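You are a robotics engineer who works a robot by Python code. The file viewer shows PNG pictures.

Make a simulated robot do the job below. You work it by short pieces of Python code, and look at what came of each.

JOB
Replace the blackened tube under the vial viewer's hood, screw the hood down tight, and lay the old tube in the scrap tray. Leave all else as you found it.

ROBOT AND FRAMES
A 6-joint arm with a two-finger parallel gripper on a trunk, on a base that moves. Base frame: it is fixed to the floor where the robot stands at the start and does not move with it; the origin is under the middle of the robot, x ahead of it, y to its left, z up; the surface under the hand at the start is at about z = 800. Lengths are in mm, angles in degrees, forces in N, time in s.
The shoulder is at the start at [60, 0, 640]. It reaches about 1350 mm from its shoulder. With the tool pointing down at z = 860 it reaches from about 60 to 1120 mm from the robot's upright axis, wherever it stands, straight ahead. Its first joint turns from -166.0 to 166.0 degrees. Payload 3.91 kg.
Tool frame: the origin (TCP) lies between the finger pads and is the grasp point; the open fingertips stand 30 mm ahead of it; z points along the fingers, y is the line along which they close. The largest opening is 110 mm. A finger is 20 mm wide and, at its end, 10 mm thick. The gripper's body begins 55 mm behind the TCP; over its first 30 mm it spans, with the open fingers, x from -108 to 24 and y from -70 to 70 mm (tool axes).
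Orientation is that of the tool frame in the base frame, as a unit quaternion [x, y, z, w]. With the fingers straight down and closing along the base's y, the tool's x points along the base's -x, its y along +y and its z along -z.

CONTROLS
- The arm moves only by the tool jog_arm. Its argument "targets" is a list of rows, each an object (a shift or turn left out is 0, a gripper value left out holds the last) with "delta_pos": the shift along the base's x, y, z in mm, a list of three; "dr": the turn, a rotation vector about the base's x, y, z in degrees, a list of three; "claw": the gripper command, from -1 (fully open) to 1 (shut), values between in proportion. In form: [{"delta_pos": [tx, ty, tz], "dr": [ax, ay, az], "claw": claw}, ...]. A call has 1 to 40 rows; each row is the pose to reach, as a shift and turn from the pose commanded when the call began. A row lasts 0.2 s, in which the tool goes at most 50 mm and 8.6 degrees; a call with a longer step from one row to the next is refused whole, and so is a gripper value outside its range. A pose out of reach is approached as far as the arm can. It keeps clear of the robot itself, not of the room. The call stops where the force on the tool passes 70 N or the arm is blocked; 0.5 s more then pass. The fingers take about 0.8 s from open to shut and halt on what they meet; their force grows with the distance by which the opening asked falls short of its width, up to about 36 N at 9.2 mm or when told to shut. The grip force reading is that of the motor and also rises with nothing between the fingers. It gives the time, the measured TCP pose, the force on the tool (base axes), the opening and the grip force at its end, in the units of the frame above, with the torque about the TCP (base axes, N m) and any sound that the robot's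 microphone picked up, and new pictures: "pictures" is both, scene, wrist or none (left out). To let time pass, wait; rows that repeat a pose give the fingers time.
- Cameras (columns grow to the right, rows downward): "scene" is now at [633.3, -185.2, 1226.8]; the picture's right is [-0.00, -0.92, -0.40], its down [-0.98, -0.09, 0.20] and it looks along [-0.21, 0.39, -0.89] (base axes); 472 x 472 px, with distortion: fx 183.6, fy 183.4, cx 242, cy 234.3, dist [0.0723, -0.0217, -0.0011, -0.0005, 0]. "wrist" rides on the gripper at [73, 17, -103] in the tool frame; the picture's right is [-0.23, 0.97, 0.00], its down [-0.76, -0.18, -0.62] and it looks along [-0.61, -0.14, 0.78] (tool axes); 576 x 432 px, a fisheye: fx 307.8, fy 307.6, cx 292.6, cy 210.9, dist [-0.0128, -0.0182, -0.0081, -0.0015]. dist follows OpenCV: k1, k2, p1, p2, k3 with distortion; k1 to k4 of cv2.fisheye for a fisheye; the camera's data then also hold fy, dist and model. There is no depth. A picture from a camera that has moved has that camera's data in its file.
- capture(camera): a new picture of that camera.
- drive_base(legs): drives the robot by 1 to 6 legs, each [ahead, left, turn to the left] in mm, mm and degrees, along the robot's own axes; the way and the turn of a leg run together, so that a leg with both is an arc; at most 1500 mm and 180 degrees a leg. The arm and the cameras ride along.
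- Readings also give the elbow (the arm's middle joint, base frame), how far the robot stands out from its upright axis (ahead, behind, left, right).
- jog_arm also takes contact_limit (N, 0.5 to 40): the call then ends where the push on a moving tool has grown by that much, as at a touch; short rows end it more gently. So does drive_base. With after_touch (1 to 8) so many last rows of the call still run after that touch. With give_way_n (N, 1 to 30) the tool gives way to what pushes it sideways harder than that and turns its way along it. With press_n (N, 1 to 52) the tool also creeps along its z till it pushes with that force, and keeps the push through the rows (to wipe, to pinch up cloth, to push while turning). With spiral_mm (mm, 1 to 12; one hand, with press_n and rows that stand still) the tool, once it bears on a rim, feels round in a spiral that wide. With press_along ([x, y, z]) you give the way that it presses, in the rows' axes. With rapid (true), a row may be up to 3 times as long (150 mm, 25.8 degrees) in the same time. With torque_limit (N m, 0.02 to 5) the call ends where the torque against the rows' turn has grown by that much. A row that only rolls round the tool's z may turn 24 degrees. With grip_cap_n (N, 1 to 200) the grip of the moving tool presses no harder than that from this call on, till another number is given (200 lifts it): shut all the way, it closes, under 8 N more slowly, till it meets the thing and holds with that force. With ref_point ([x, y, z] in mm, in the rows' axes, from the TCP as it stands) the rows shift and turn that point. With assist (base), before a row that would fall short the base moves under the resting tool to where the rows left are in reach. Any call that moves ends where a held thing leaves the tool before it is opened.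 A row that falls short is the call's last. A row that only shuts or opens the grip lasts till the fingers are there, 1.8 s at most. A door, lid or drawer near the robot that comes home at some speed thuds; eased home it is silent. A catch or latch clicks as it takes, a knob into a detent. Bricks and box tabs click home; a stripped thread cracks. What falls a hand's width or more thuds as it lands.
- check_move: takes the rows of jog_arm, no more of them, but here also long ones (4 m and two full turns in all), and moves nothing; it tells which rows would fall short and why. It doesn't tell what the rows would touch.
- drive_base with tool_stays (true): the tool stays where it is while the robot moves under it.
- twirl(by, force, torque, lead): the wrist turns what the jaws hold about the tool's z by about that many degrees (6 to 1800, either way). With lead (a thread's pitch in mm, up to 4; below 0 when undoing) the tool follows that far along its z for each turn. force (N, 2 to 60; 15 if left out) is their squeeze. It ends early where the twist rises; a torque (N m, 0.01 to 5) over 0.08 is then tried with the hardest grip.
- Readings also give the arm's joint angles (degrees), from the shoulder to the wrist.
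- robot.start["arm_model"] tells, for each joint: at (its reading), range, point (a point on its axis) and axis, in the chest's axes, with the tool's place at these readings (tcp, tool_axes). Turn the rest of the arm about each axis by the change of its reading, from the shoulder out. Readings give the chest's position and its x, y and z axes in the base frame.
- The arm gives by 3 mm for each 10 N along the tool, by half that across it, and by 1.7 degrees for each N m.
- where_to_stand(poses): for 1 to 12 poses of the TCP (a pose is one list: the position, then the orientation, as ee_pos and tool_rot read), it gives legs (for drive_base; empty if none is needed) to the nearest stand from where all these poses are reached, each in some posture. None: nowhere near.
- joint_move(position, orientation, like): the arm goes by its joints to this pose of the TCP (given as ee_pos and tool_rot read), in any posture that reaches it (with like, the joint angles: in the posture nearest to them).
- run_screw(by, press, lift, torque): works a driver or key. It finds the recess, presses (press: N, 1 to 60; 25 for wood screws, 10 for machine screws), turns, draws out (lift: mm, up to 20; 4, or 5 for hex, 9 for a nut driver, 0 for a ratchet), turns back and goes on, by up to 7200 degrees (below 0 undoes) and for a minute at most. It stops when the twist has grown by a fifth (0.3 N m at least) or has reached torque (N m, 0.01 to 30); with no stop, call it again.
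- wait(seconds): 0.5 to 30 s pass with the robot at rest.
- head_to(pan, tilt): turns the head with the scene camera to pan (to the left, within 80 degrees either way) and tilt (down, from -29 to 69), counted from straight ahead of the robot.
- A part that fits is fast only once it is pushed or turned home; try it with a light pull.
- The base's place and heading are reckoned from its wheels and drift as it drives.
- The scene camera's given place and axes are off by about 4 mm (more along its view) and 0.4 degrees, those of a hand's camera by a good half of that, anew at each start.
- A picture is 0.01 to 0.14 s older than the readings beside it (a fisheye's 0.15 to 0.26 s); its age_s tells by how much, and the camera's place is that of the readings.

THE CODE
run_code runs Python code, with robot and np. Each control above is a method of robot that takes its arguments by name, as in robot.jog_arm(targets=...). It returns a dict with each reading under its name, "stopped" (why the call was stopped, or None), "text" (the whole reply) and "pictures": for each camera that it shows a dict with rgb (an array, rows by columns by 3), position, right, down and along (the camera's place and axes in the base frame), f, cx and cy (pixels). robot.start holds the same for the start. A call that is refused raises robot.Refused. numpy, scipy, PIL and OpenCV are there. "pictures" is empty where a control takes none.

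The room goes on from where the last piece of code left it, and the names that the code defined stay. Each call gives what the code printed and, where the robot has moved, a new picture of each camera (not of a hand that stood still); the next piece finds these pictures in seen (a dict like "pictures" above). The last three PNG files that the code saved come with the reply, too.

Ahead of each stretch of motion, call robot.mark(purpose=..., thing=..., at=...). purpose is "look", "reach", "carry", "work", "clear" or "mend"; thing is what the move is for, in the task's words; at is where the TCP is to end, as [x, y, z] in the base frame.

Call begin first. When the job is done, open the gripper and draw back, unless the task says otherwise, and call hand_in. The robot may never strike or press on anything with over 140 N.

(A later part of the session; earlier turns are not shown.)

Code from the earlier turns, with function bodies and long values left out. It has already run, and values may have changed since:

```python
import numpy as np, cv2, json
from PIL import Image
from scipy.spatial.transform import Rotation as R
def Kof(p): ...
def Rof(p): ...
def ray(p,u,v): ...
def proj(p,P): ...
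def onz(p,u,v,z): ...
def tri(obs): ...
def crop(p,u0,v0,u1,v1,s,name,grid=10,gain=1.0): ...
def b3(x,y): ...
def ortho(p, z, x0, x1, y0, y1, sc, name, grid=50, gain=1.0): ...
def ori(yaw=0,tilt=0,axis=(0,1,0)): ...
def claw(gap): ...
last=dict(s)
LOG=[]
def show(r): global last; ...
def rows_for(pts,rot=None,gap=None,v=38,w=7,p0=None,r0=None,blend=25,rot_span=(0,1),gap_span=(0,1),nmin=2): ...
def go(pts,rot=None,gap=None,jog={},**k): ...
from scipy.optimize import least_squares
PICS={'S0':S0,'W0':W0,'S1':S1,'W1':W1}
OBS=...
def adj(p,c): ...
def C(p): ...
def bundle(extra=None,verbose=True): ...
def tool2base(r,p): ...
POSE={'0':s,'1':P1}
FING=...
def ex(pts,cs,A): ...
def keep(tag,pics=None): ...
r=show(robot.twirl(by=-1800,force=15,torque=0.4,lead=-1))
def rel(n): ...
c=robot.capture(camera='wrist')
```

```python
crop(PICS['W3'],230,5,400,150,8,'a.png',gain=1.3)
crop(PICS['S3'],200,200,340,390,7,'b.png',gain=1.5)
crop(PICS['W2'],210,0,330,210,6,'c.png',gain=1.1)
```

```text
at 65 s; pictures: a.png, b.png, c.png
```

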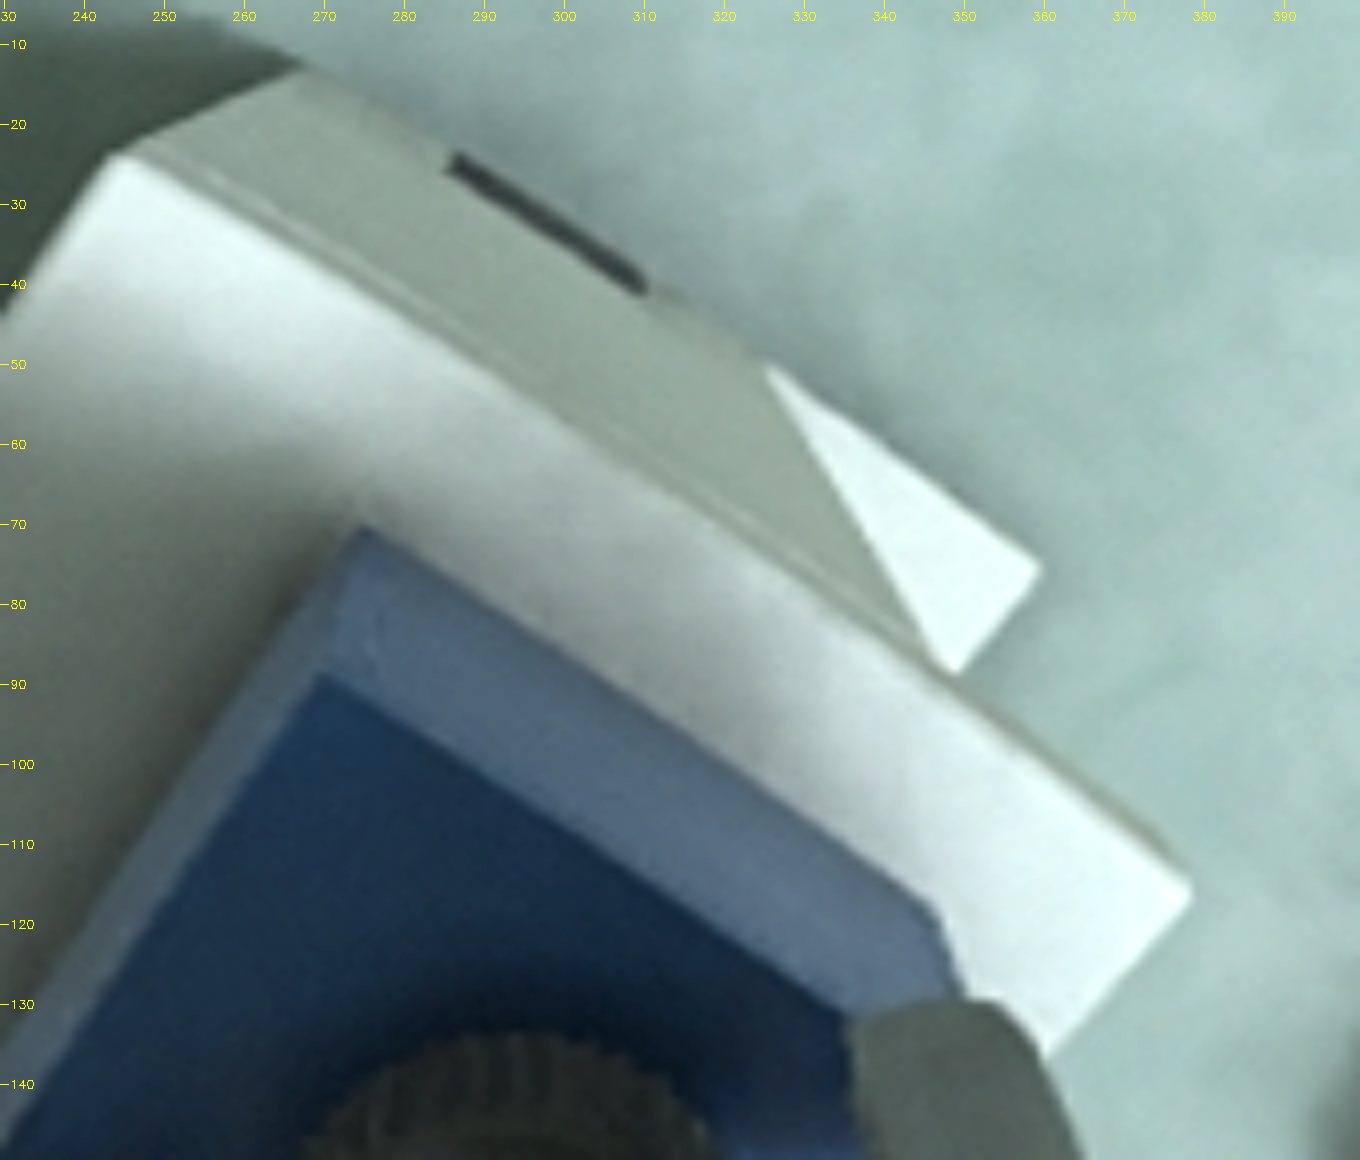

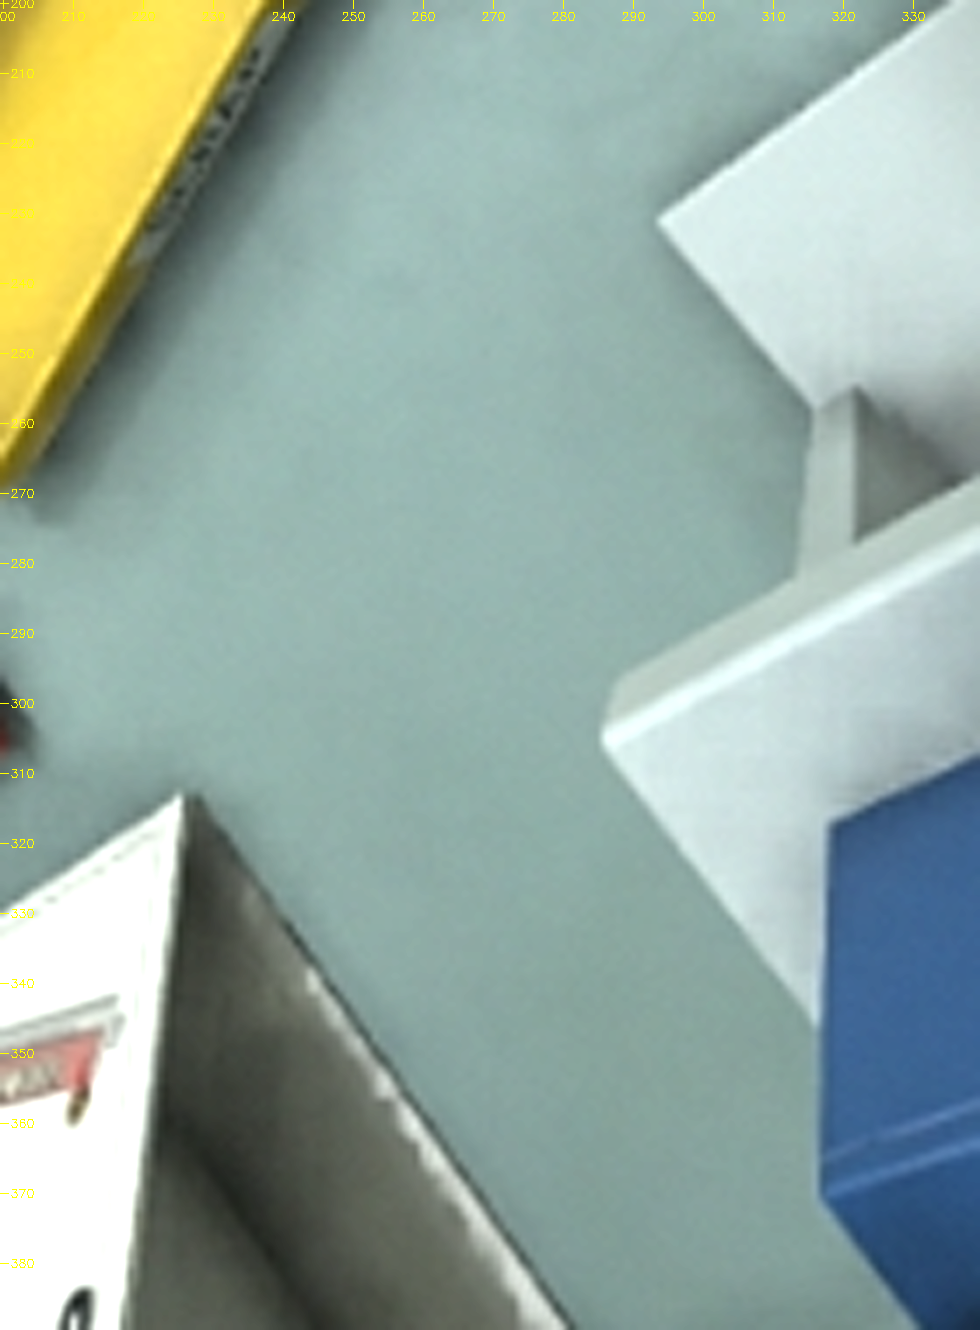

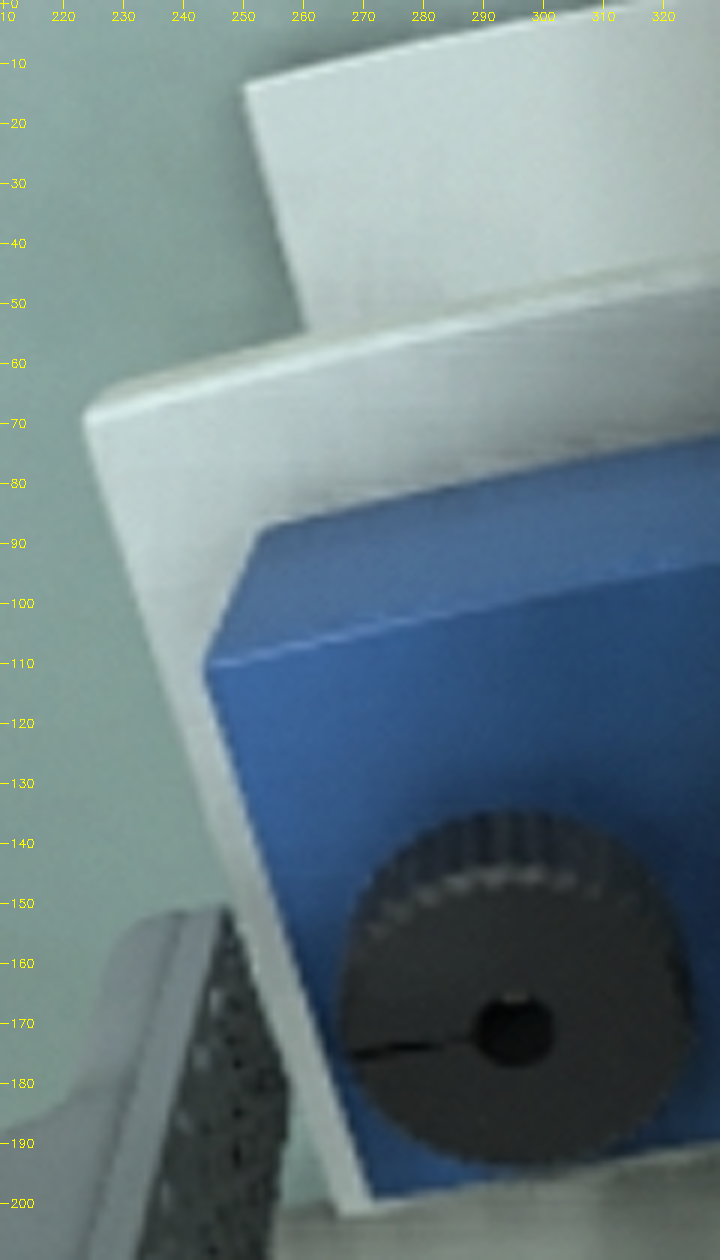

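```python
def add(k,**o): OBS.setdefault(k,{}).update(o)
add('nutR',W2=(295.3,171.1))
add('hoodTBR',W2=(271.2,199.7),W3=(269.6,88.6))
add('hoodTFR',W2=(243,110.5),S3=(316.6,370.8))
add('hoodBFR',W2=(252.7,87.6),W3=(346.4,118.6),S3=(317.9,317.4))
add('hoodBBR',S0=(256.5,173),W3=(274.8,70.2))
add('plateFR',W2=(222.9,69.3),W3=(378.8,116),S3=(285.2,305.6))
add('plateBR',W2=(265.7,202.6),W3=(243.3,23))
add('baseFR',S0=(288.3,228.7),W0=(359.7,46.3),W2=(249.8,13.9),W3=(359.8,75.6),S3=(293.2,231))
add('card',S0=b3(1281,626),W0=b3(696,315),S3=(226,312.6))
FING+= [('W2',1,1,(334.8,131.7)),('W2',1,-1,(247.3,150.3)),('W2',-1,-1,(258,182.5)),('S3',-1,1,(349,399.3))]
MT={}
for c in 'SW':
    rs=[rel(n) for n in PICS if n[0]==c]; MT[c]=np.r_[np.mean([x[0] for x in rs],0),np.mean([x[1] for x in rs],0)]
MT0={k:v.copy() for k,v in MT.items()}
SL={}
def rigid(p,ps,m,sl=np.zeros(6)):
    Rt=R.from_rotvec(np.radians(sl[3:]))*R.from_quat(ps['tool_rot']); q=dict(p)
    q['position']=np.array(ps['ee_pos'])+sl[:3]+Rt.apply(m[:3])
    q['right'],q['down'],q['along']=(Rt*R.from_rotvec(np.radians(m[3:6]))).as_matrix().T; return q
def K(n): return rigid(PICS[n],POSE[n[1:]],MT[n[0]],SL.get(n[1:],np.zeros(6)))
ID={'ee_pos':[0,0,0],'tool_rot':[0,0,0,1]}
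def T(n): return rigid(PICS[n],ID,MT[n[0]])
def bundle(only=None):
    names=[k for k in OBS if len(OBS[k])>1]; tags=sorted({n[1:] for k in names for n in OBS[k]}); nt=len(tags); o=12+6*nt
    used=sorted({n for k in names for n in OBS[k]})
    x0=np.r_[MT['S'],MT['W'],np.concatenate([SL.get(t,np.zeros(6)) for t in tags]),np.concatenate([tri([(K(n),*uv) for n,uv in OBS[k].items()])[0] for k in names])]
    idx={n:[i for i,k in enumerate(names) if n in OBS[k]] for n in used}; uvs={n:np.array([OBS[names[i]][n] for i in idx[n]]) for n in used}
    def res(x):
        m={'S':x[:6],'W':x[6:12]}; sl={t:x[12+6*i:18+6*i] for i,t in enumerate(tags)}; pts=x[o:].reshape(-1,3)
        r=[(x[:6]-MT0['S'])/[3,3,4,.4,.4,.4],(x[6:12]-MT0['W'])/[2,2,2.5,.3,.3,.3]]+[v/[.3,.3,.3,.08,.08,.08] for v in sl.values()]
        for n in used:
            A=rigid(PICS[n],POSE[n[1:]],m[n[0]],sl[n[1:]]); r.append(((proj(A,pts[idx[n]])-uvs[n])/.5).ravel())
        for n,sx,sy,uv in FING:
            g=POSE[n[1:]]['finger_gap']/2+(0.5 if n[1:]!='0' else 0)
            r.append((proj(rigid(PICS[n],ID,m[n[0]]),[9.8*sx,sy*g,30])[0]-uv)/1.5)
        return np.concatenate(r)
    so=least_squares(res,x0,loss='soft_l1',f_scale=2); x=so.x; MT['S']=x[:6]; MT['W']=x[6:12]
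    for i,t in enumerate(tags): SL[t]=x[12+6*i:18+6*i]
    sd=np.sqrt(np.diag(np.linalg.inv(so.jac.T@so.jac)))
    print('S',x[:6].round(2),'W',x[6:12].round(2),'cost',round(so.cost,1)); out={}
    for i,k in enumerate(names):
        out[k]=x[o+3*i:o+3+3*i]
        if only is None or k in only: print(k,out[k].round(1),sd[o+3*i:o+3+3*i].round(1),{n:(proj(K(n),out[k])[0]-uv).round(1).tolist() for n,uv in OBS[k].items()})
    return out
PT=bundle()
for t in SL: print(t,SL[t].round(2))
for dz in (0,2,4,6,8): print(dz,proj(K('W3'),PT['nutR']+[0,0,dz]).round(1))
for n,a,b in (('W2',(295.3,171.1),(268,175.5)),('W3',(293.7,171),(321,167.2))):
    z=1051 if n=='W2' else 1057; d=onz(K(n),*b,z)-onz(K(n),*a,z); print(n,np.degrees(np.arctan2(d[1],d[0])))
```

```text
S [-87.53  35.42 -40.23 -27.94  -9.03 -90.77] W [  70.94   15.5  -103.41  -27.38  -34.34   98.59] cost 30.7
nutR [ 629.5  -86.3 1050.6] [0.3 0.3 0.5] {'S0': [0.6, 0.1], 'S1': [0.1, 0.0], 'W1': [0.1, -0.5], 'W2': [0.3, 0.3]}
nutL [ 632.1  185.8 1050.8] [1.3 3.  1.5] {'S0': [0.3, -0.0], 'S1': [-0.2, 0.0]}
hoodTBR [ 657.2 -106.4 1029.8] [0.3 0.3 0.5] {'S0': [0.1, 0.3], 'W1': [0.1, -0.6], 'S1': [-0.0, 0.2], 'W2': [0.3, 0.4], 'W3': [-0.1, -0.4]}
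hoodTFR [ 601.9 -105.8 1030.8] [0.3 0.3 0.7] {'S0': [-0.6, -0.0], 'W1': [0.3, 0.2], 'W2': [-0.5, 0.1], 'S3': [-0.0, -0.2]}
hoodBFR [ 601.7 -105.8  989.4] [0.3 0.3 0.6] {'S0': [0.1, 0.0], 'W1': [-0.2, 0.5], 'W0': [-0.1, -0.3], 'W2': [0.0, -0.1], 'W3': [-0.3, 0.3], 'S3': [-0.1, -0.1]}
hoodTBL [ 660.6  205.1 1030.7] [1.2 3.9 2. ] {'S0': [0.2, -0.0], 'S1': [-0.2, 0.0]}
hoodTFL [ 604.7  205.8 1030.5] [1.5 3.3 1.7] {'S0': [-0.1, 0.0], 'S1': [0.1, -0.0]}
plateFR [ 585.3 -120.4  988.3] [0.3 0.3 0.7] {'S0': [-0.1, -0.3], 'W0': [0.2, 0.3], 'W1': [0.6, 0.4], 'W2': [-0.7, -0.5], 'W3': [-0.1, -0.1], 'S3': [-0.2, -0.2]}
plateBR [ 688.8 -121.7  987.7] [0.4 0.4 0.9] {'S0': [0.2, 0.2], 'W0': [0.1, -0.4], 'W1': [0.3, -0.3], 'W2': [0.4, 1.0], 'W3': [0.4, -0.3]}
plateBL [691.5 221.  986.9] [1.1 5.2 3.2] {'S0': [-0.5, 0.1], 'S1': [0.3, -0.1]}
hoodBBR [ 657.2 -107.2  993.1] [0.4 0.9 3.3] {'S0': [0.1, -0.1], 'W3': [0.0, 0.1]}
baseFR [ 554.8 -120.1  803.6] [0.6 0.5 2.1] {'S0': [0.3, -0.2], 'W0': [0.1, 0.7], 'W2': [-0.1, -0.4], 'W3': [0.1, 0.0], 'S3': [0.2, -0.3]}
card [ 605.3 -342.1  802. ] [1.1 1.6 3.3] {'S0': [-0.4, -0.4], 'W0': [-0.4, -0.4], 'S3': [-0.2, 0.4]}
0 [-0.06 -0.01 -0.22 -0.01  0.    0.01]
1 [-0.07  0.32 -0.08  0.03 -0.01 -0.  ]
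2 [ 0.35 -0.12  1.29 -0.03  0.01  0.04]
3 [-0.19 -0.17 -0.29 -0.02  0.02 -0.03]
0 [[293.1 166.9]]
2 [[293.1 169.2]]
4 [[293.1 171.4]]
6 [[293.1 173.8]]
8 [[293.1 176.2]]
W2 -92.50887600103441
W3 -135.7407623493373
at 65 s; pictures: none, as the robot has not moved
```

```python
print([(l['stands out'][0]-l['ee_pos'][0]) for l in LOG])
r=show(robot.twirl(by=-1800,force=15,lead=-1))
print(r['joint angles'],r['stands out'])
```

```text
[119.39999999999998, 119.29999999999995, 119.39999999999998, 121.39999999999998, 65.60000000000002]
t 77.0 pos [629.9, -87.4, 1077.7] yaw,ry,rx [ 1.373e+02 -1.000e-01  6.000e-01] F [-0.6, 0.4, 0.0] T [0.01, -0.01, -0.01] gap 27.1 grip 13.0 stop it has come off its thread and is still held
   > fingers rolled: -180.0
   > strokes: 2
   > stopped: it has come off its thread and is still held
[8.9, -1.9, 0.0, 91.3, 0.5, 90.5, -146.3] [695.0, 305.0, 305.0, 305.0]
at 77 s; pictures: scene, wrist
```

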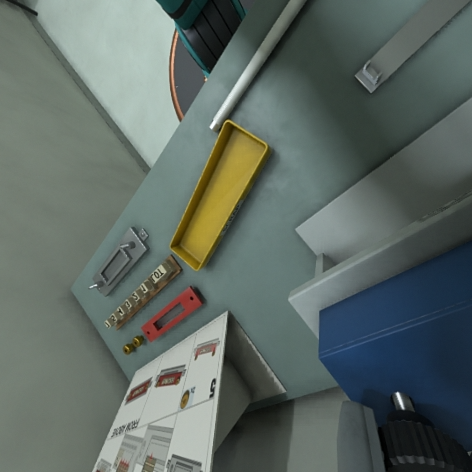

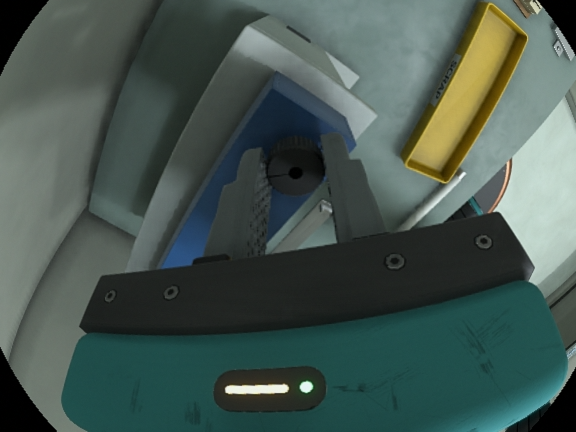

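```python
keep('4')
crop(PICS['W4'],240,120,360,220,9,'a.png',gain=2.2); crop(PICS['S4'],330,370,472,472,9,'b.png',gain=2.2)
for z in (10,12,14,16): print(z,proj(T('W4'),[0,0,z]).round(1))
print(tri([(K('S0'),*b3(408,371)),(K('S1'),154,146),(K('S2'),135,142),(K('W3'),87,211)]))
ims=[ortho(K(n),800,250,850,200,400,1.6,None) for n in ('S0','S1','W0','W1')]
Image.fromarray(np.hstack(ims)).save('c.png')
```

```text
10 [[294.3 179.8]]
12 [[294.2 177.4]]
14 [[294.2 175. ]]
16 [[294.2 172.7]]
(array([826.8, 339.6, 789.5]), [1.7, 1.1, 0.7, 3.2])
at 77 s; pictures: a.png, b.png, c.png
```

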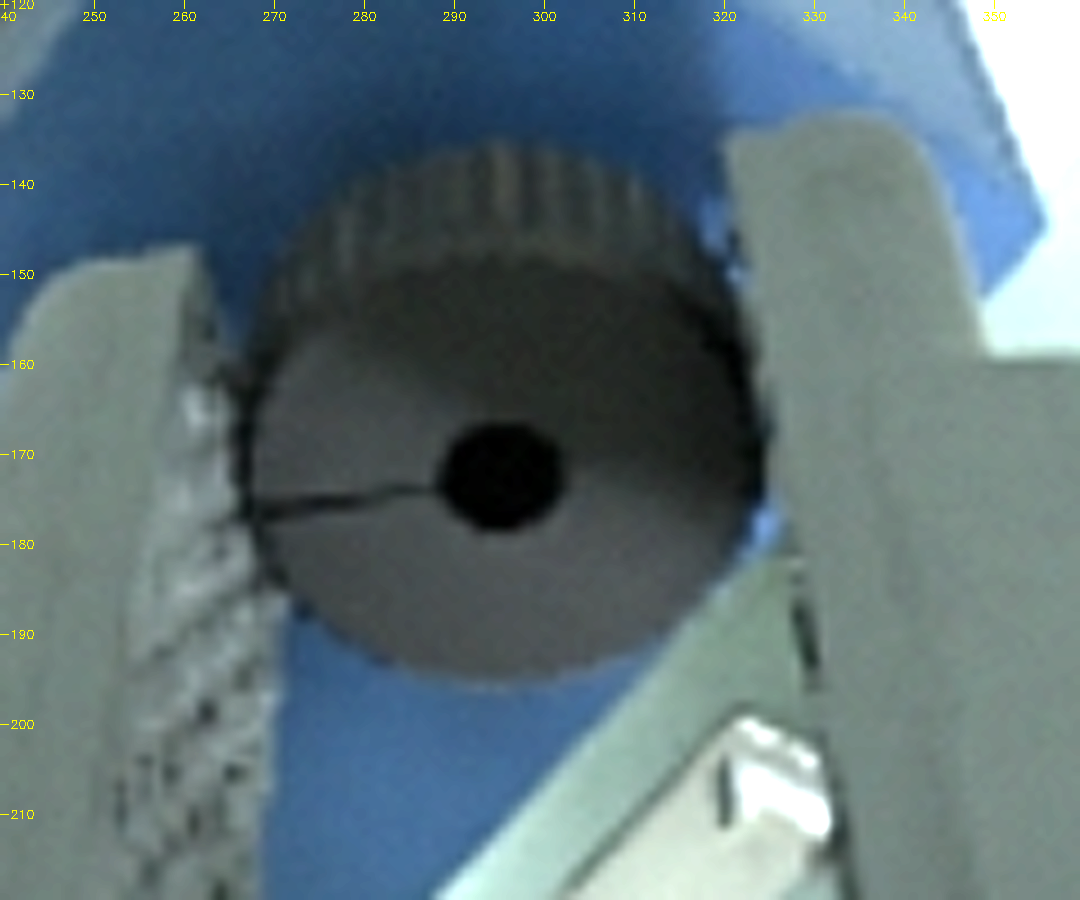

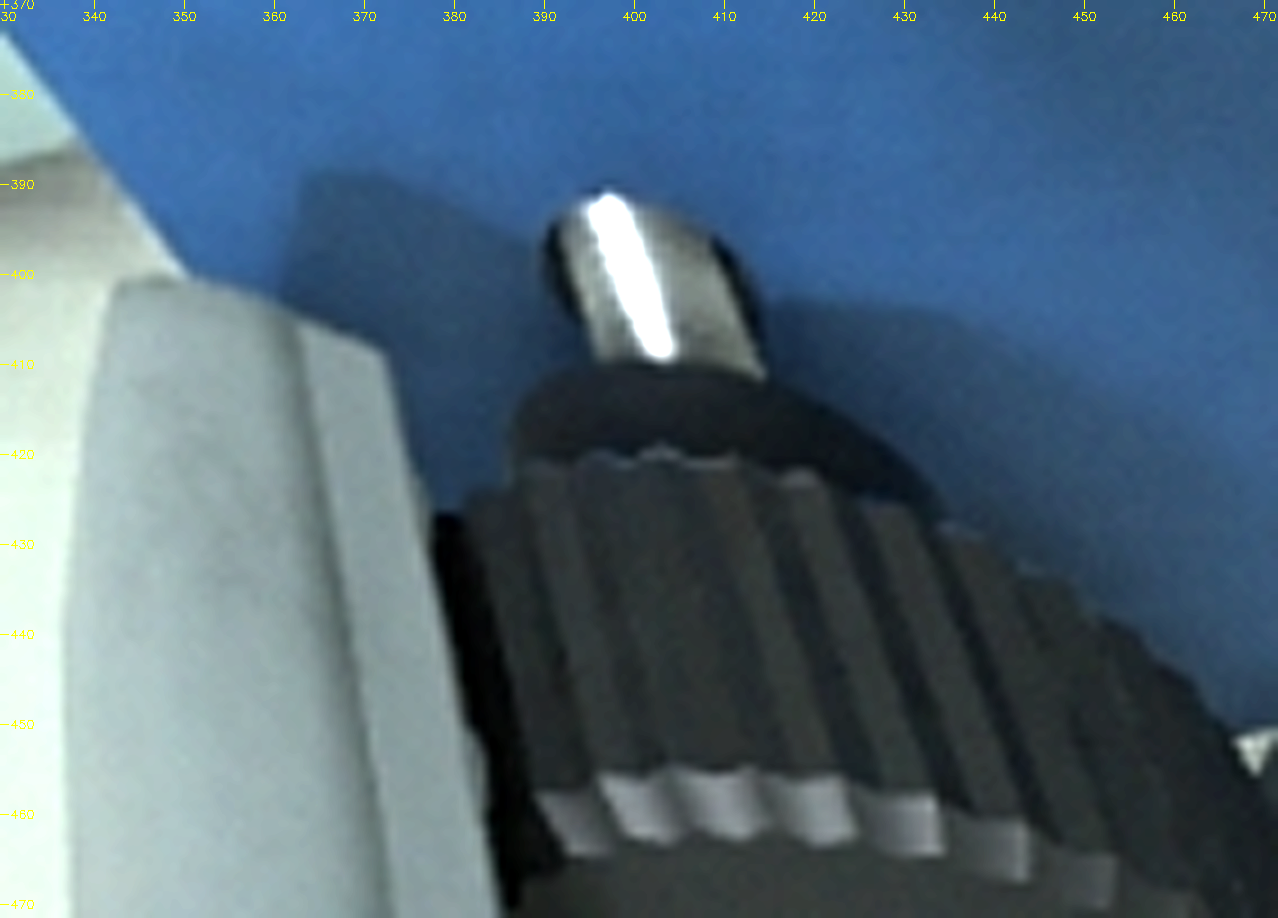

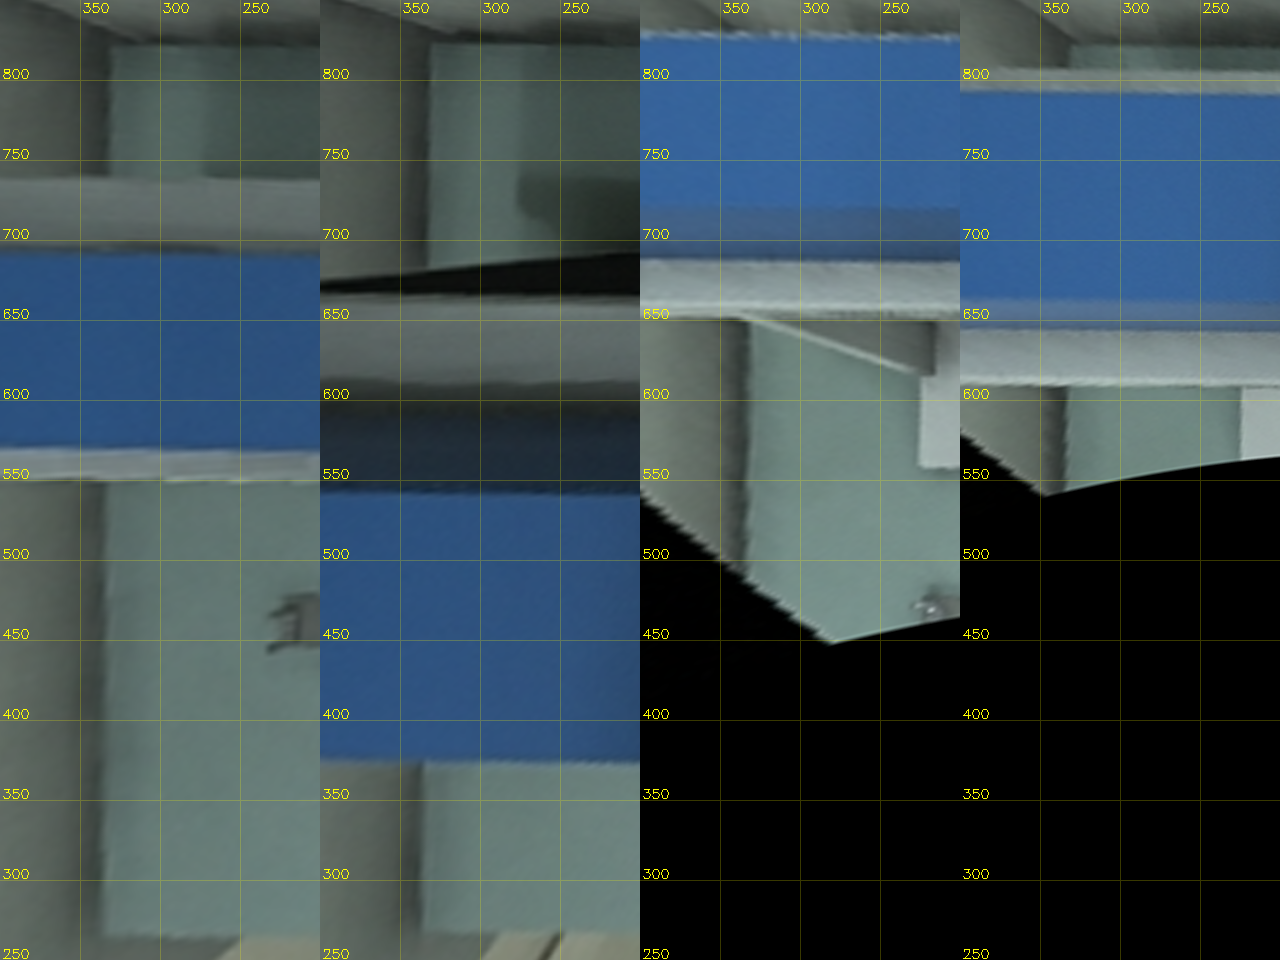

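```python
robot.mark(purpose='carry',thing="right thumb nut of the hood",at=[490,-45,837])
r=go([[629.7,-87,1103]],v=16)
```

```text
t 78.0 pos [627.9, -86.0, 1103.7] yaw,ry,rx [ 1.373e+02 -1.000e-01  6.000e-01] F [-0.1, -0.5, -0.8] T [0.0, 0.06, 0.0] gap 26.7 grip 34.6 stop None
   > joints allow a turn about the tool's z of: [310.0, -20.0]
at 78 s; pictures: scene, wrist
```

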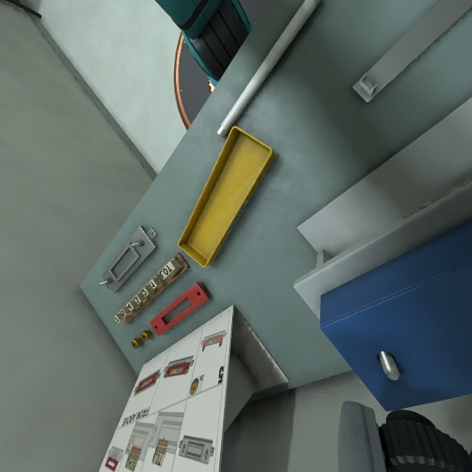

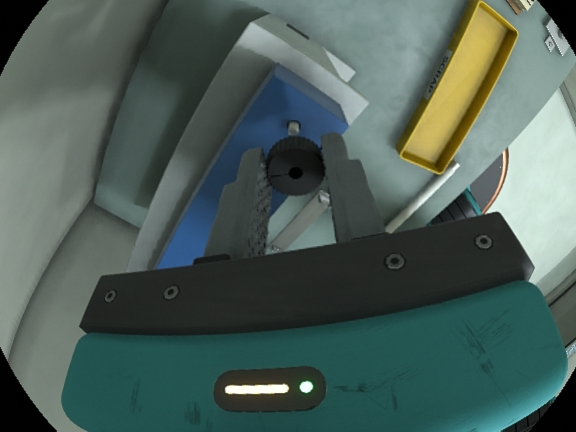

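```python
def snap(tag,cams=('scene','wrist')):
    import time; time.sleep(.4)
    p={}
    for c in cams: p.update(robot.capture(camera=c)['pictures'])
    keep(tag,p); return p
snap('5')
a=crop(PICS['S5'],365,340,415,395,14,'a.png',gain=1.3,grid=5); b=crop(PICS['W5'],270,100,320,155,14,'a.png',gain=1.3,grid=5)
Image.fromarray(np.hstack([a,b])).save('a.png')
r=go([[490,-45,1095],[490,-45,848]],ori(100),blend=70,rot_span=(0,.6))
def touch(d,n,lim,**k):
    d=np.array(d,float)
    return show(robot.jog_arm(targets=[{'delta_pos':(d*(i+1)/n).round(2).tolist()} for i in range(n)],contact_limit=lim,**k))
r=touch([0,0,-18],12,2.5)
```

```text
t 80.8 pos [490.6, -46.1, 847.9] yaw,ry,rx [100.3   0.   -0. ] F [0.5, 0.6, 0.4] T [-0.01, 0.02, -0.01] gap 26.7 grip 34.8 stop None
   > joints allow a turn about the tool's z of: [270.0, -60.0]
t 83.4 pos [491.7, -45.7, 836.4] yaw,ry,rx [ 1.003e+02  1.000e-01 -1.000e-01] F [-0.3, 0.8, 0.4] T [0.03, -0.02, -0.01] gap 26.7 grip 34.4 stop stopped in row 10: the force on the tool changed by as much as was asked; the commanded pose now lies on the row's line, as far along as the tool got
   > joints allow a turn about the tool's z of: [270.0, -60.0]
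   > stopped in row 10: the force on the tool changed by as much as was asked; the commanded pose now lies on the row's line, as far along as the tool got
at 83 s; pictures: scene, wrist, a.png
```

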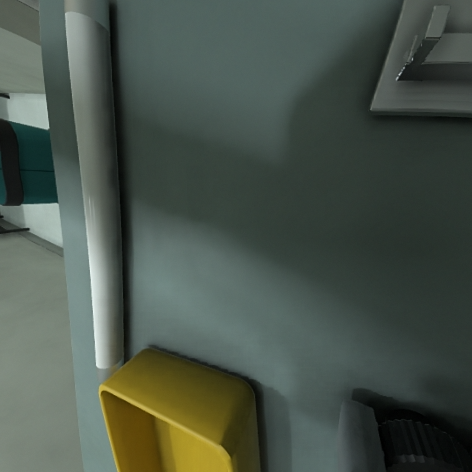

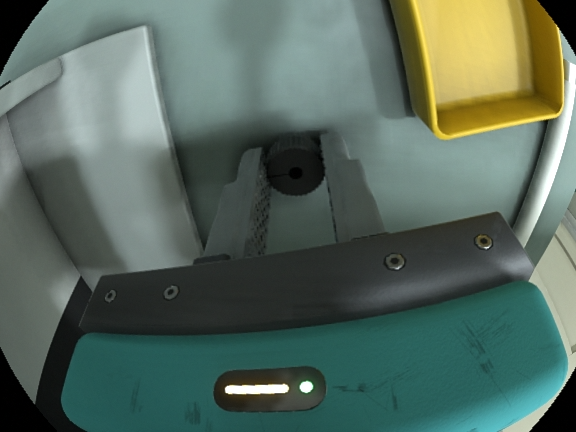

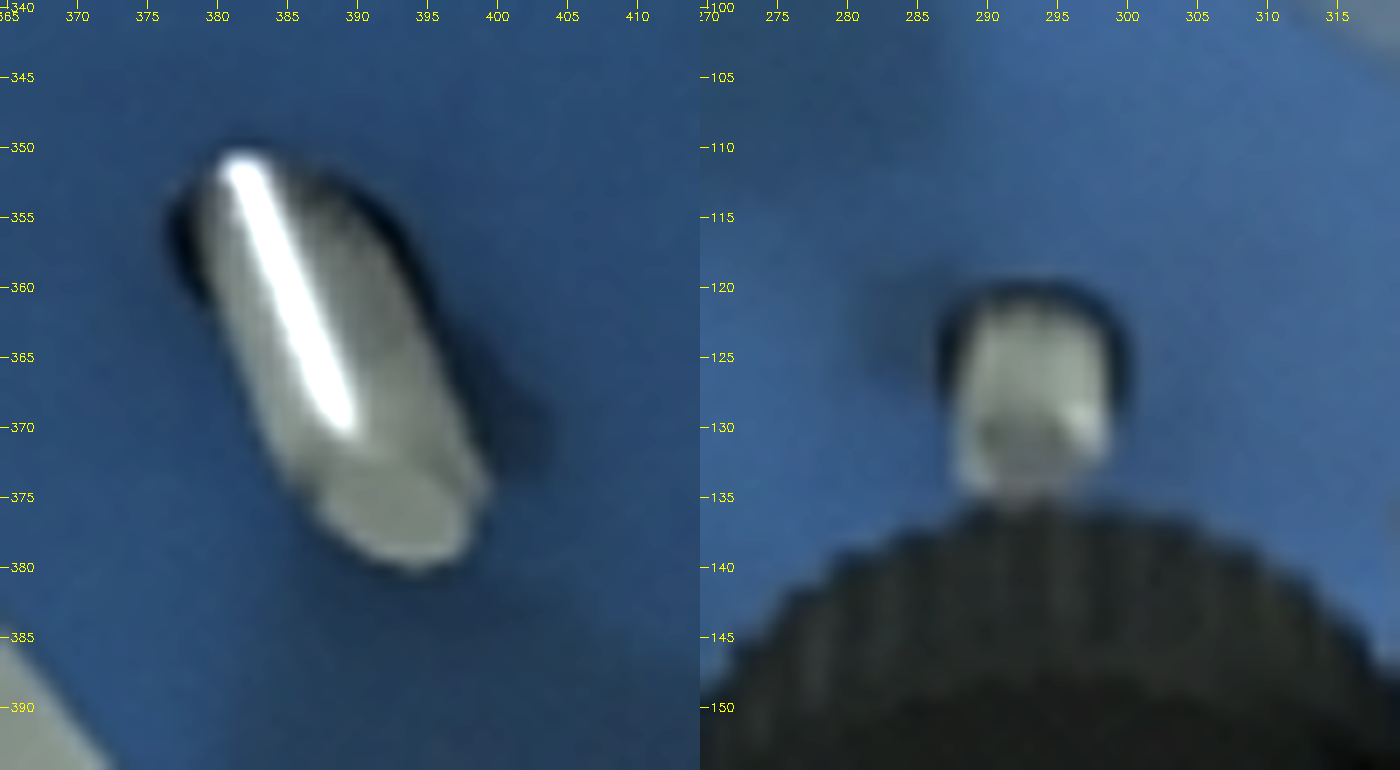

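```python
snap('6'); NUTR_REST=np.array(last['ee_pos'])
print('stud tip',tri([(K('S5'),392.8,376.2),(K('W5'),293,133)]))
a=crop(PICS['S6'],80,330,150,410,9,'a.png',gain=1.6); b=crop(PICS['S6'],55,0,125,80,9,'a.png',gain=1.6)
Image.fromarray(np.hstack([a,b])).save('a.png')
robot.mark(purpose='clear',thing="right thumb nut of the hood",at=[491.7,-45.7,880])
r=show(robot.jog_arm(targets=[{'claw':claw(44)}]))
snap('7',('wrist',))
robot.mark(purpose='reach',thing="left thumb nut of the hood",at=[632,184,1065])
r=go([[491,-45,960],[500,30,1125],[632,184,1125],[632,184,1098]],ori(-10),blend=70,rot_span=(.42,.97))
print(r['joint angles'])
snap('8')
```

```text
stud tip (array([ 628.6,  -84.9, 1043.5]), [0.4, 0.4])
t 83.9 pos [491.6, -46.0, 836.3] yaw,ry,rx [ 1.003e+02  1.000e-01 -1.000e-01] F [0.0, -0.2, -0.3] T [0.0, -0.02, 0.03] gap 43.7 grip 0.1 stop None
   > mean force: [0.08, 0.26, 0.0]
   > joints allow a turn about the tool's z of: [270.0, -60.0]
t 90.6 pos [633.0, 185.5, 1096.5] yaw,ry,rx [-10.1   0.1   0. ] F [0.2, -1.0, -0.9] T [-0.02, -0.01, 0.03] gap 43.7 grip 0.1 stop None
   > joints allow a turn about the tool's z of: [140.0, -200.0]
[-17.9, 0.8, 0.0, 86.5, 0.1, 92.6, 28.0]
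at 91 s; pictures: scene, wrist, a.png
```

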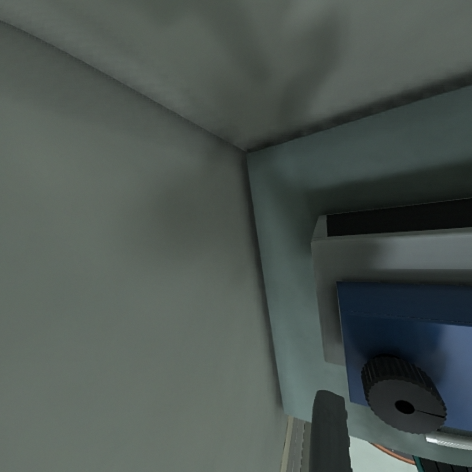

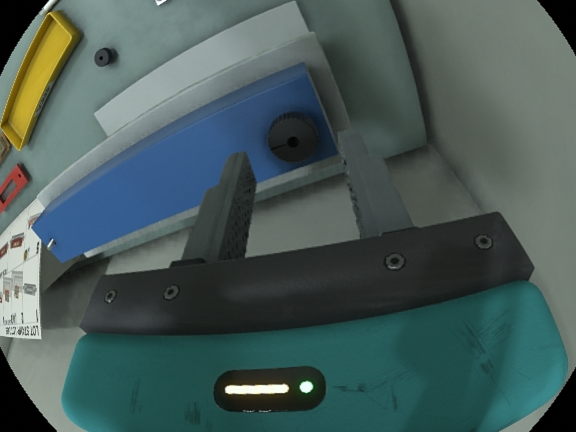

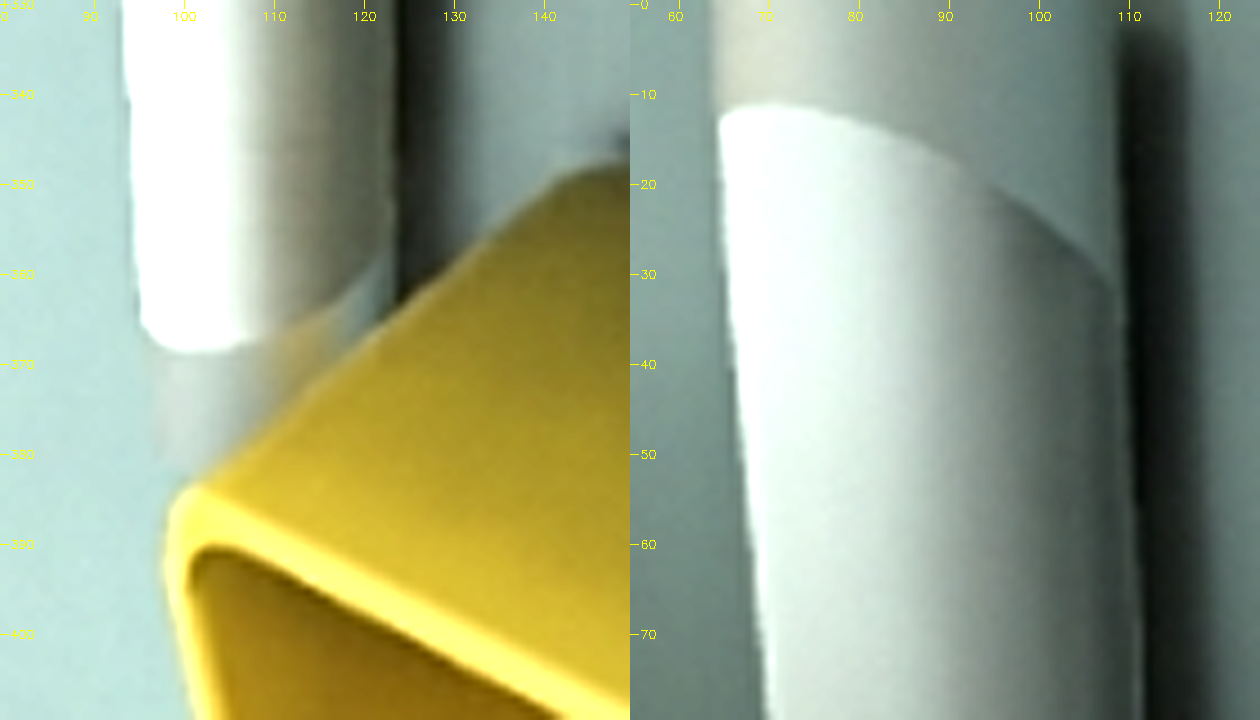

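```python
crop(PICS['S8'],300,225,460,445,6,'a.png',gain=2); crop(PICS['W8'],255,20,365,180,8,'b.png',gain=1.7)
def dark(n,u,v,r=9):
    im=PICS[n]['rgb'].astype(float).mean(2); u=int(round(u)); v=int(round(v)); w=im[v-r:v+r+1,u-r:u+r+1]
    lo=np.percentile(w,5); hi=np.median(np.r_[w[0],w[-1],w[:,0],w[:,-1]]); m=(w<(lo+hi)/2).astype(np.uint8)
    m=cv2.morphologyEx(m,cv2.MORPH_OPEN,np.ones((3,3),np.uint8)); ys,xs=np.nonzero(m); return (round(xs.mean()+u-r,2),round(ys.mean()+v-r,2))
a=dark('S8',405,407,14); b=dark('W8',292,142); print(a,b,tri([(K('S8'),*a),(K('W8'),*b)]))
```

```text
(np.float64(404.22), np.float64(406.58)) (np.float64(292.43), np.float64(141.65)) (array([ 631.7,  184.6, 1050. ]), [0.5, 0.5])
at 91 s; pictures: a.png, b.png
```

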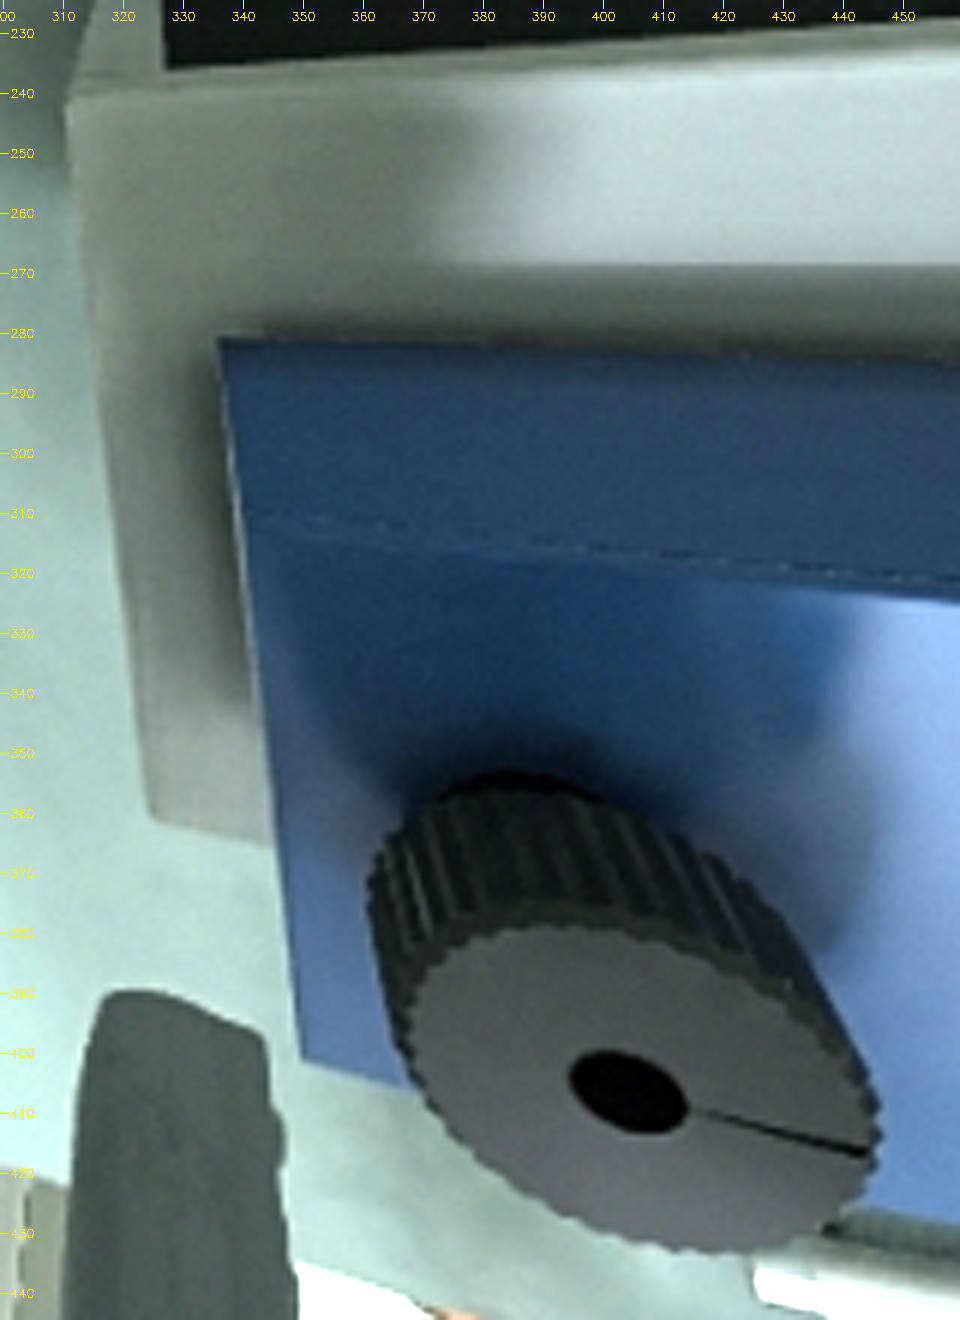

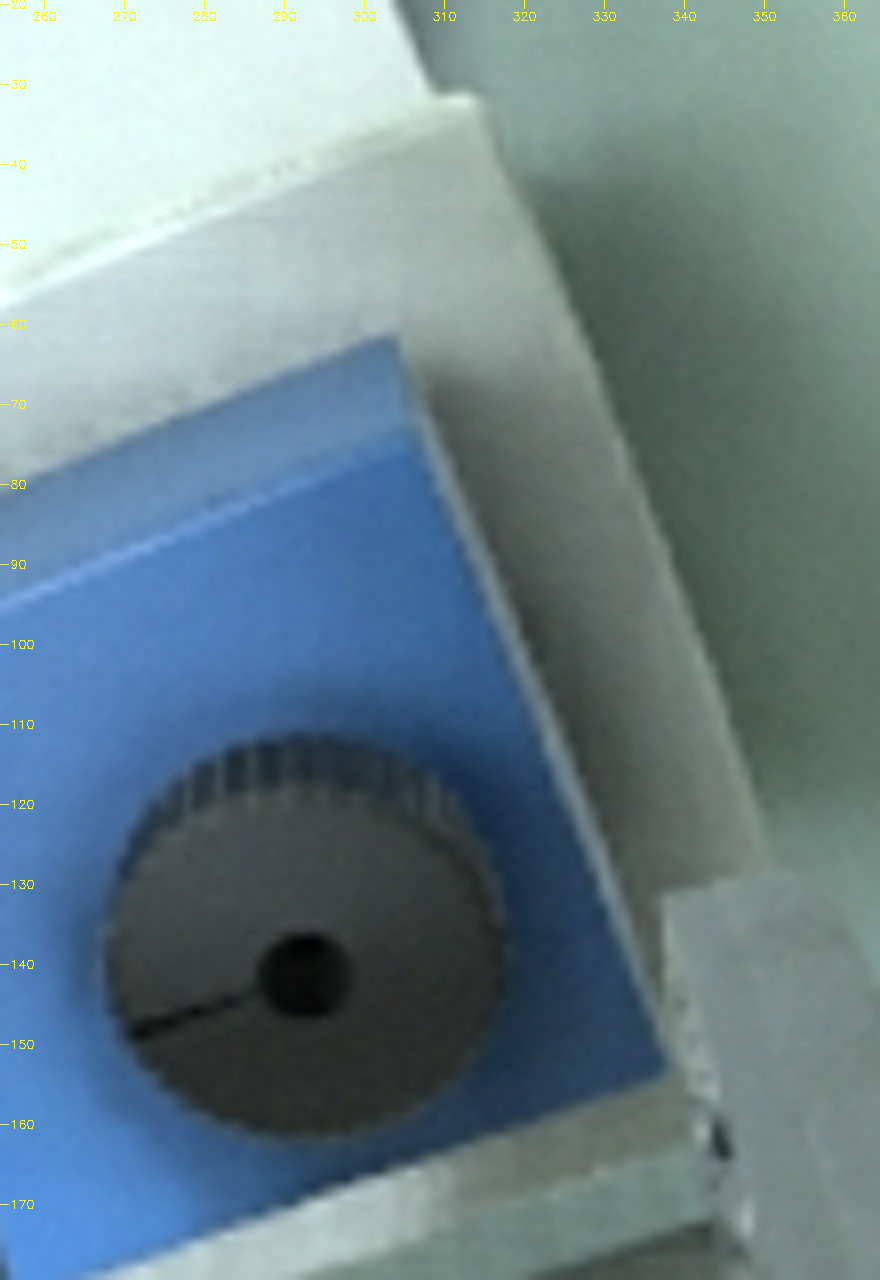

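```python
add('nutL',S8=a,W8=b); add('hoodTFL',S8=(349.6,400.8),W8=(306.2,72.5)); add('hoodTBL',W8=(338,153.7)); add('plateBL',S8=(310.2,241.5))
add('plateFL',S8=(324,361),W8=(315.2,32.3),S0=b3(308,646))
PT=bundle(only=('nutL','nutR','hoodTFL','hoodTBL','plateFL','plateBL'))
x,y,_=PT['nutL']
r=go([[x,y,1085],[x,y,1064.5]],ori(-10),v=14,blend=6)
snap('9',('wrist',)); h=dark('W9',294,172,11); print(h,onz(K('W9'),*h,1050.4)-last['ee_pos'])
```

```text
S [-86.94  35.91 -40.02 -27.8   -8.97 -90.87] W [  70.75   15.31 -103.22  -27.37  -34.3    98.51] cost 40.0
nutR [ 629.4  -86.3 1050.5] [0.3 0.3 0.5] {'S0': [0.6, -0.1], 'S1': [0.5, 0.0], 'W1': [0.4, -0.8], 'W2': [0.5, 0.2]}
nutL [ 631.6  184.7 1050.3] [0.4 0.4 0.5] {'S0': [0.3, -0.1], 'S1': [-0.3, -0.1], 'S8': [-0.5, 0.0], 'W8': [-1.0, 0.2]}
hoodTBL [ 659.4  204.6 1029.8] [0.5 0.5 0.6] {'S0': [0.4, 0.3], 'S1': [0.0, 0.3], 'W8': [0.2, 0.3]}
hoodTFL [ 603.9  205.  1029.6] [0.4 0.4 0.5] {'S0': [0.0, 0.2], 'S1': [0.3, 0.1], 'S8': [-0.8, 0.2], 'W8': [-0.5, 0.4]}
plateBL [690.8 218.6 987.2] [0.5 0.6 0.8] {'S0': [-0.5, 0.0], 'S1': [0.4, -0.1], 'S8': [-0.0, 0.1]}
plateFL [588.2 219.7 987.6] [0.5 0.5 0.7] {'S8': [-0.2, 0.0], 'W8': [-0.2, -0.0], 'S0': [0.0, -0.4]}
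t 91.9 pos [634.0, 184.7, 1064.9] yaw,ry,rx [-10.1   0.1   0. ] F [-0.3, 0.9, 0.0] T [-0.01, 0.03, -0.02] gap 43.7 grip 0.1 stop None
   > joints allow a turn about the tool's z of: [140.0, -200.0]
(np.float64(291.92), np.float64(171.81)) [ -1.66662388  -0.46884571 -14.5       ]
at 92 s; pictures: scene, wrist
```

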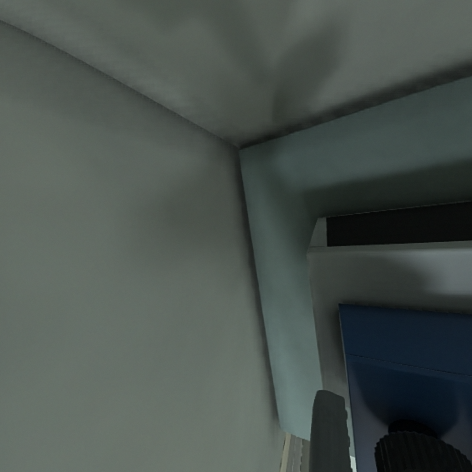

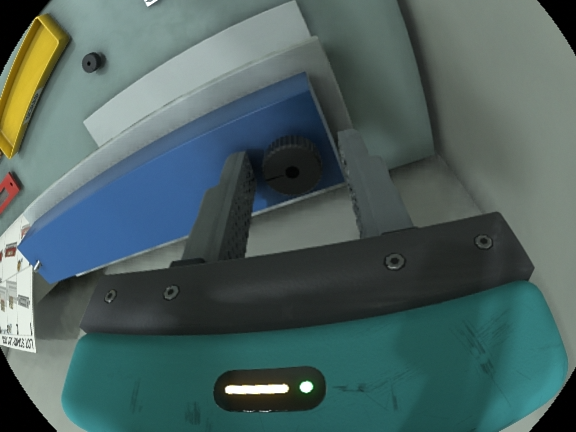

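```python
r=show(robot.jog_arm(targets=[{'delta_pos':[-2,-0.3,0],'claw':claw(36)}]))
e=np.array(r['ee_pos'][:2])-[631.9,184.4]; print(e)
if np.linalg.norm(e)<1.2:
    robot.mark(purpose='work',thing="left thumb nut of the hood",at=[631.8,184.5,1069])
    r=show(robot.twirl(by=-1800,force=15,torque=0.4,lead=-1)); print(r['joint angles'],r['stands out'])
```

```text
t 92.5 pos [629.3, 184.0, 1066.1] yaw,ry,rx [-10.   -0.4   0.1] F [0.5, -0.7, 0.4] T [-0.03, 0.0, -0.03] gap 35.5 grip 0.1 stop None
   > joints allow a turn about the tool's z of: [140.0, -200.0]
[-2.6 -0.4]
at 93 s; pictures: scene, wrist
```

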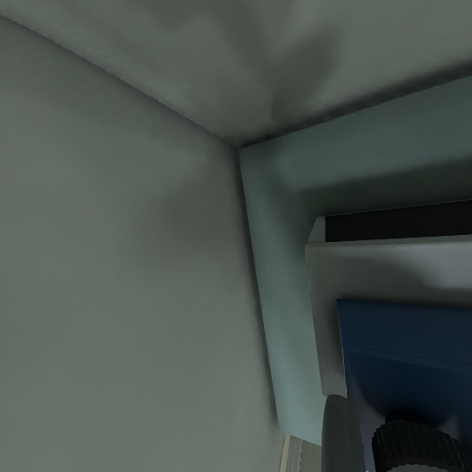

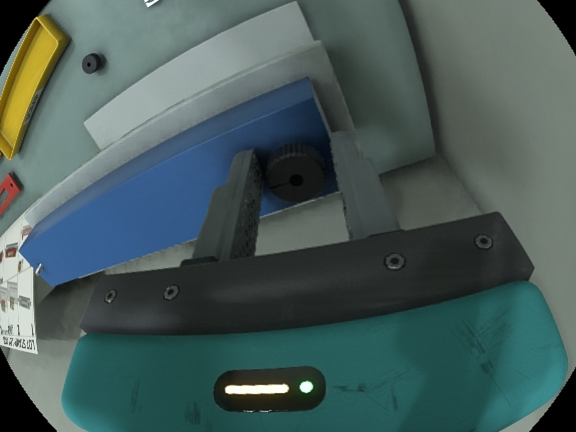

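```python
robot.mark(purpose='reach',thing="left thumb nut of the hood",at=[631.8,184.5,1065])
r=show(robot.jog_arm(targets=[{'delta_pos':[1.8,0.35,-.8]},{'delta_pos':[2.6,0.5,-1.2]}]))
e=np.array(r['ee_pos'][:2])-[631.8,184.5]; print(e)
if np.linalg.norm(e)<1.5:
    robot.mark(purpose='work',thing="left thumb nut of the hood",at=[631.8,184.5,1069])
    r=show(robot.twirl(by=-1800,force=15,torque=0.4,lead=-1)); print(r['joint angles'],r['stands out'])
```

```text
t 93.3 pos [631.2, 184.7, 1064.5] yaw,ry,rx [-10.   -0.4   0.1] F [-0.2, 0.2, -0.3] T [0.01, 0.02, 0.02] gap 35.5 grip 0.1 stop None
   > joints allow a turn about the tool's z of: [140.0, -200.0]
[-0.6  0.2]
t 153.5 pos [631.6, 183.8, 1074.3] yaw,ry,rx [169.8   0.4   0.4] F [-0.2, -0.3, -0.4] T [-0.01, 0.01, -0.02] gap 26.7 grip 13.5 stop it has come off its thread and is still held
   > fingers rolled: -1440.0
   > strokes: 9
   > stopped: it has come off its thread and is still held
[-17.7, 0.4, 0.0, 89.3, 0.4, 90.4, -152.1] [729.0, 305.0, 305.0, 305.0]
at 154 s; pictures: scene, wrist
```

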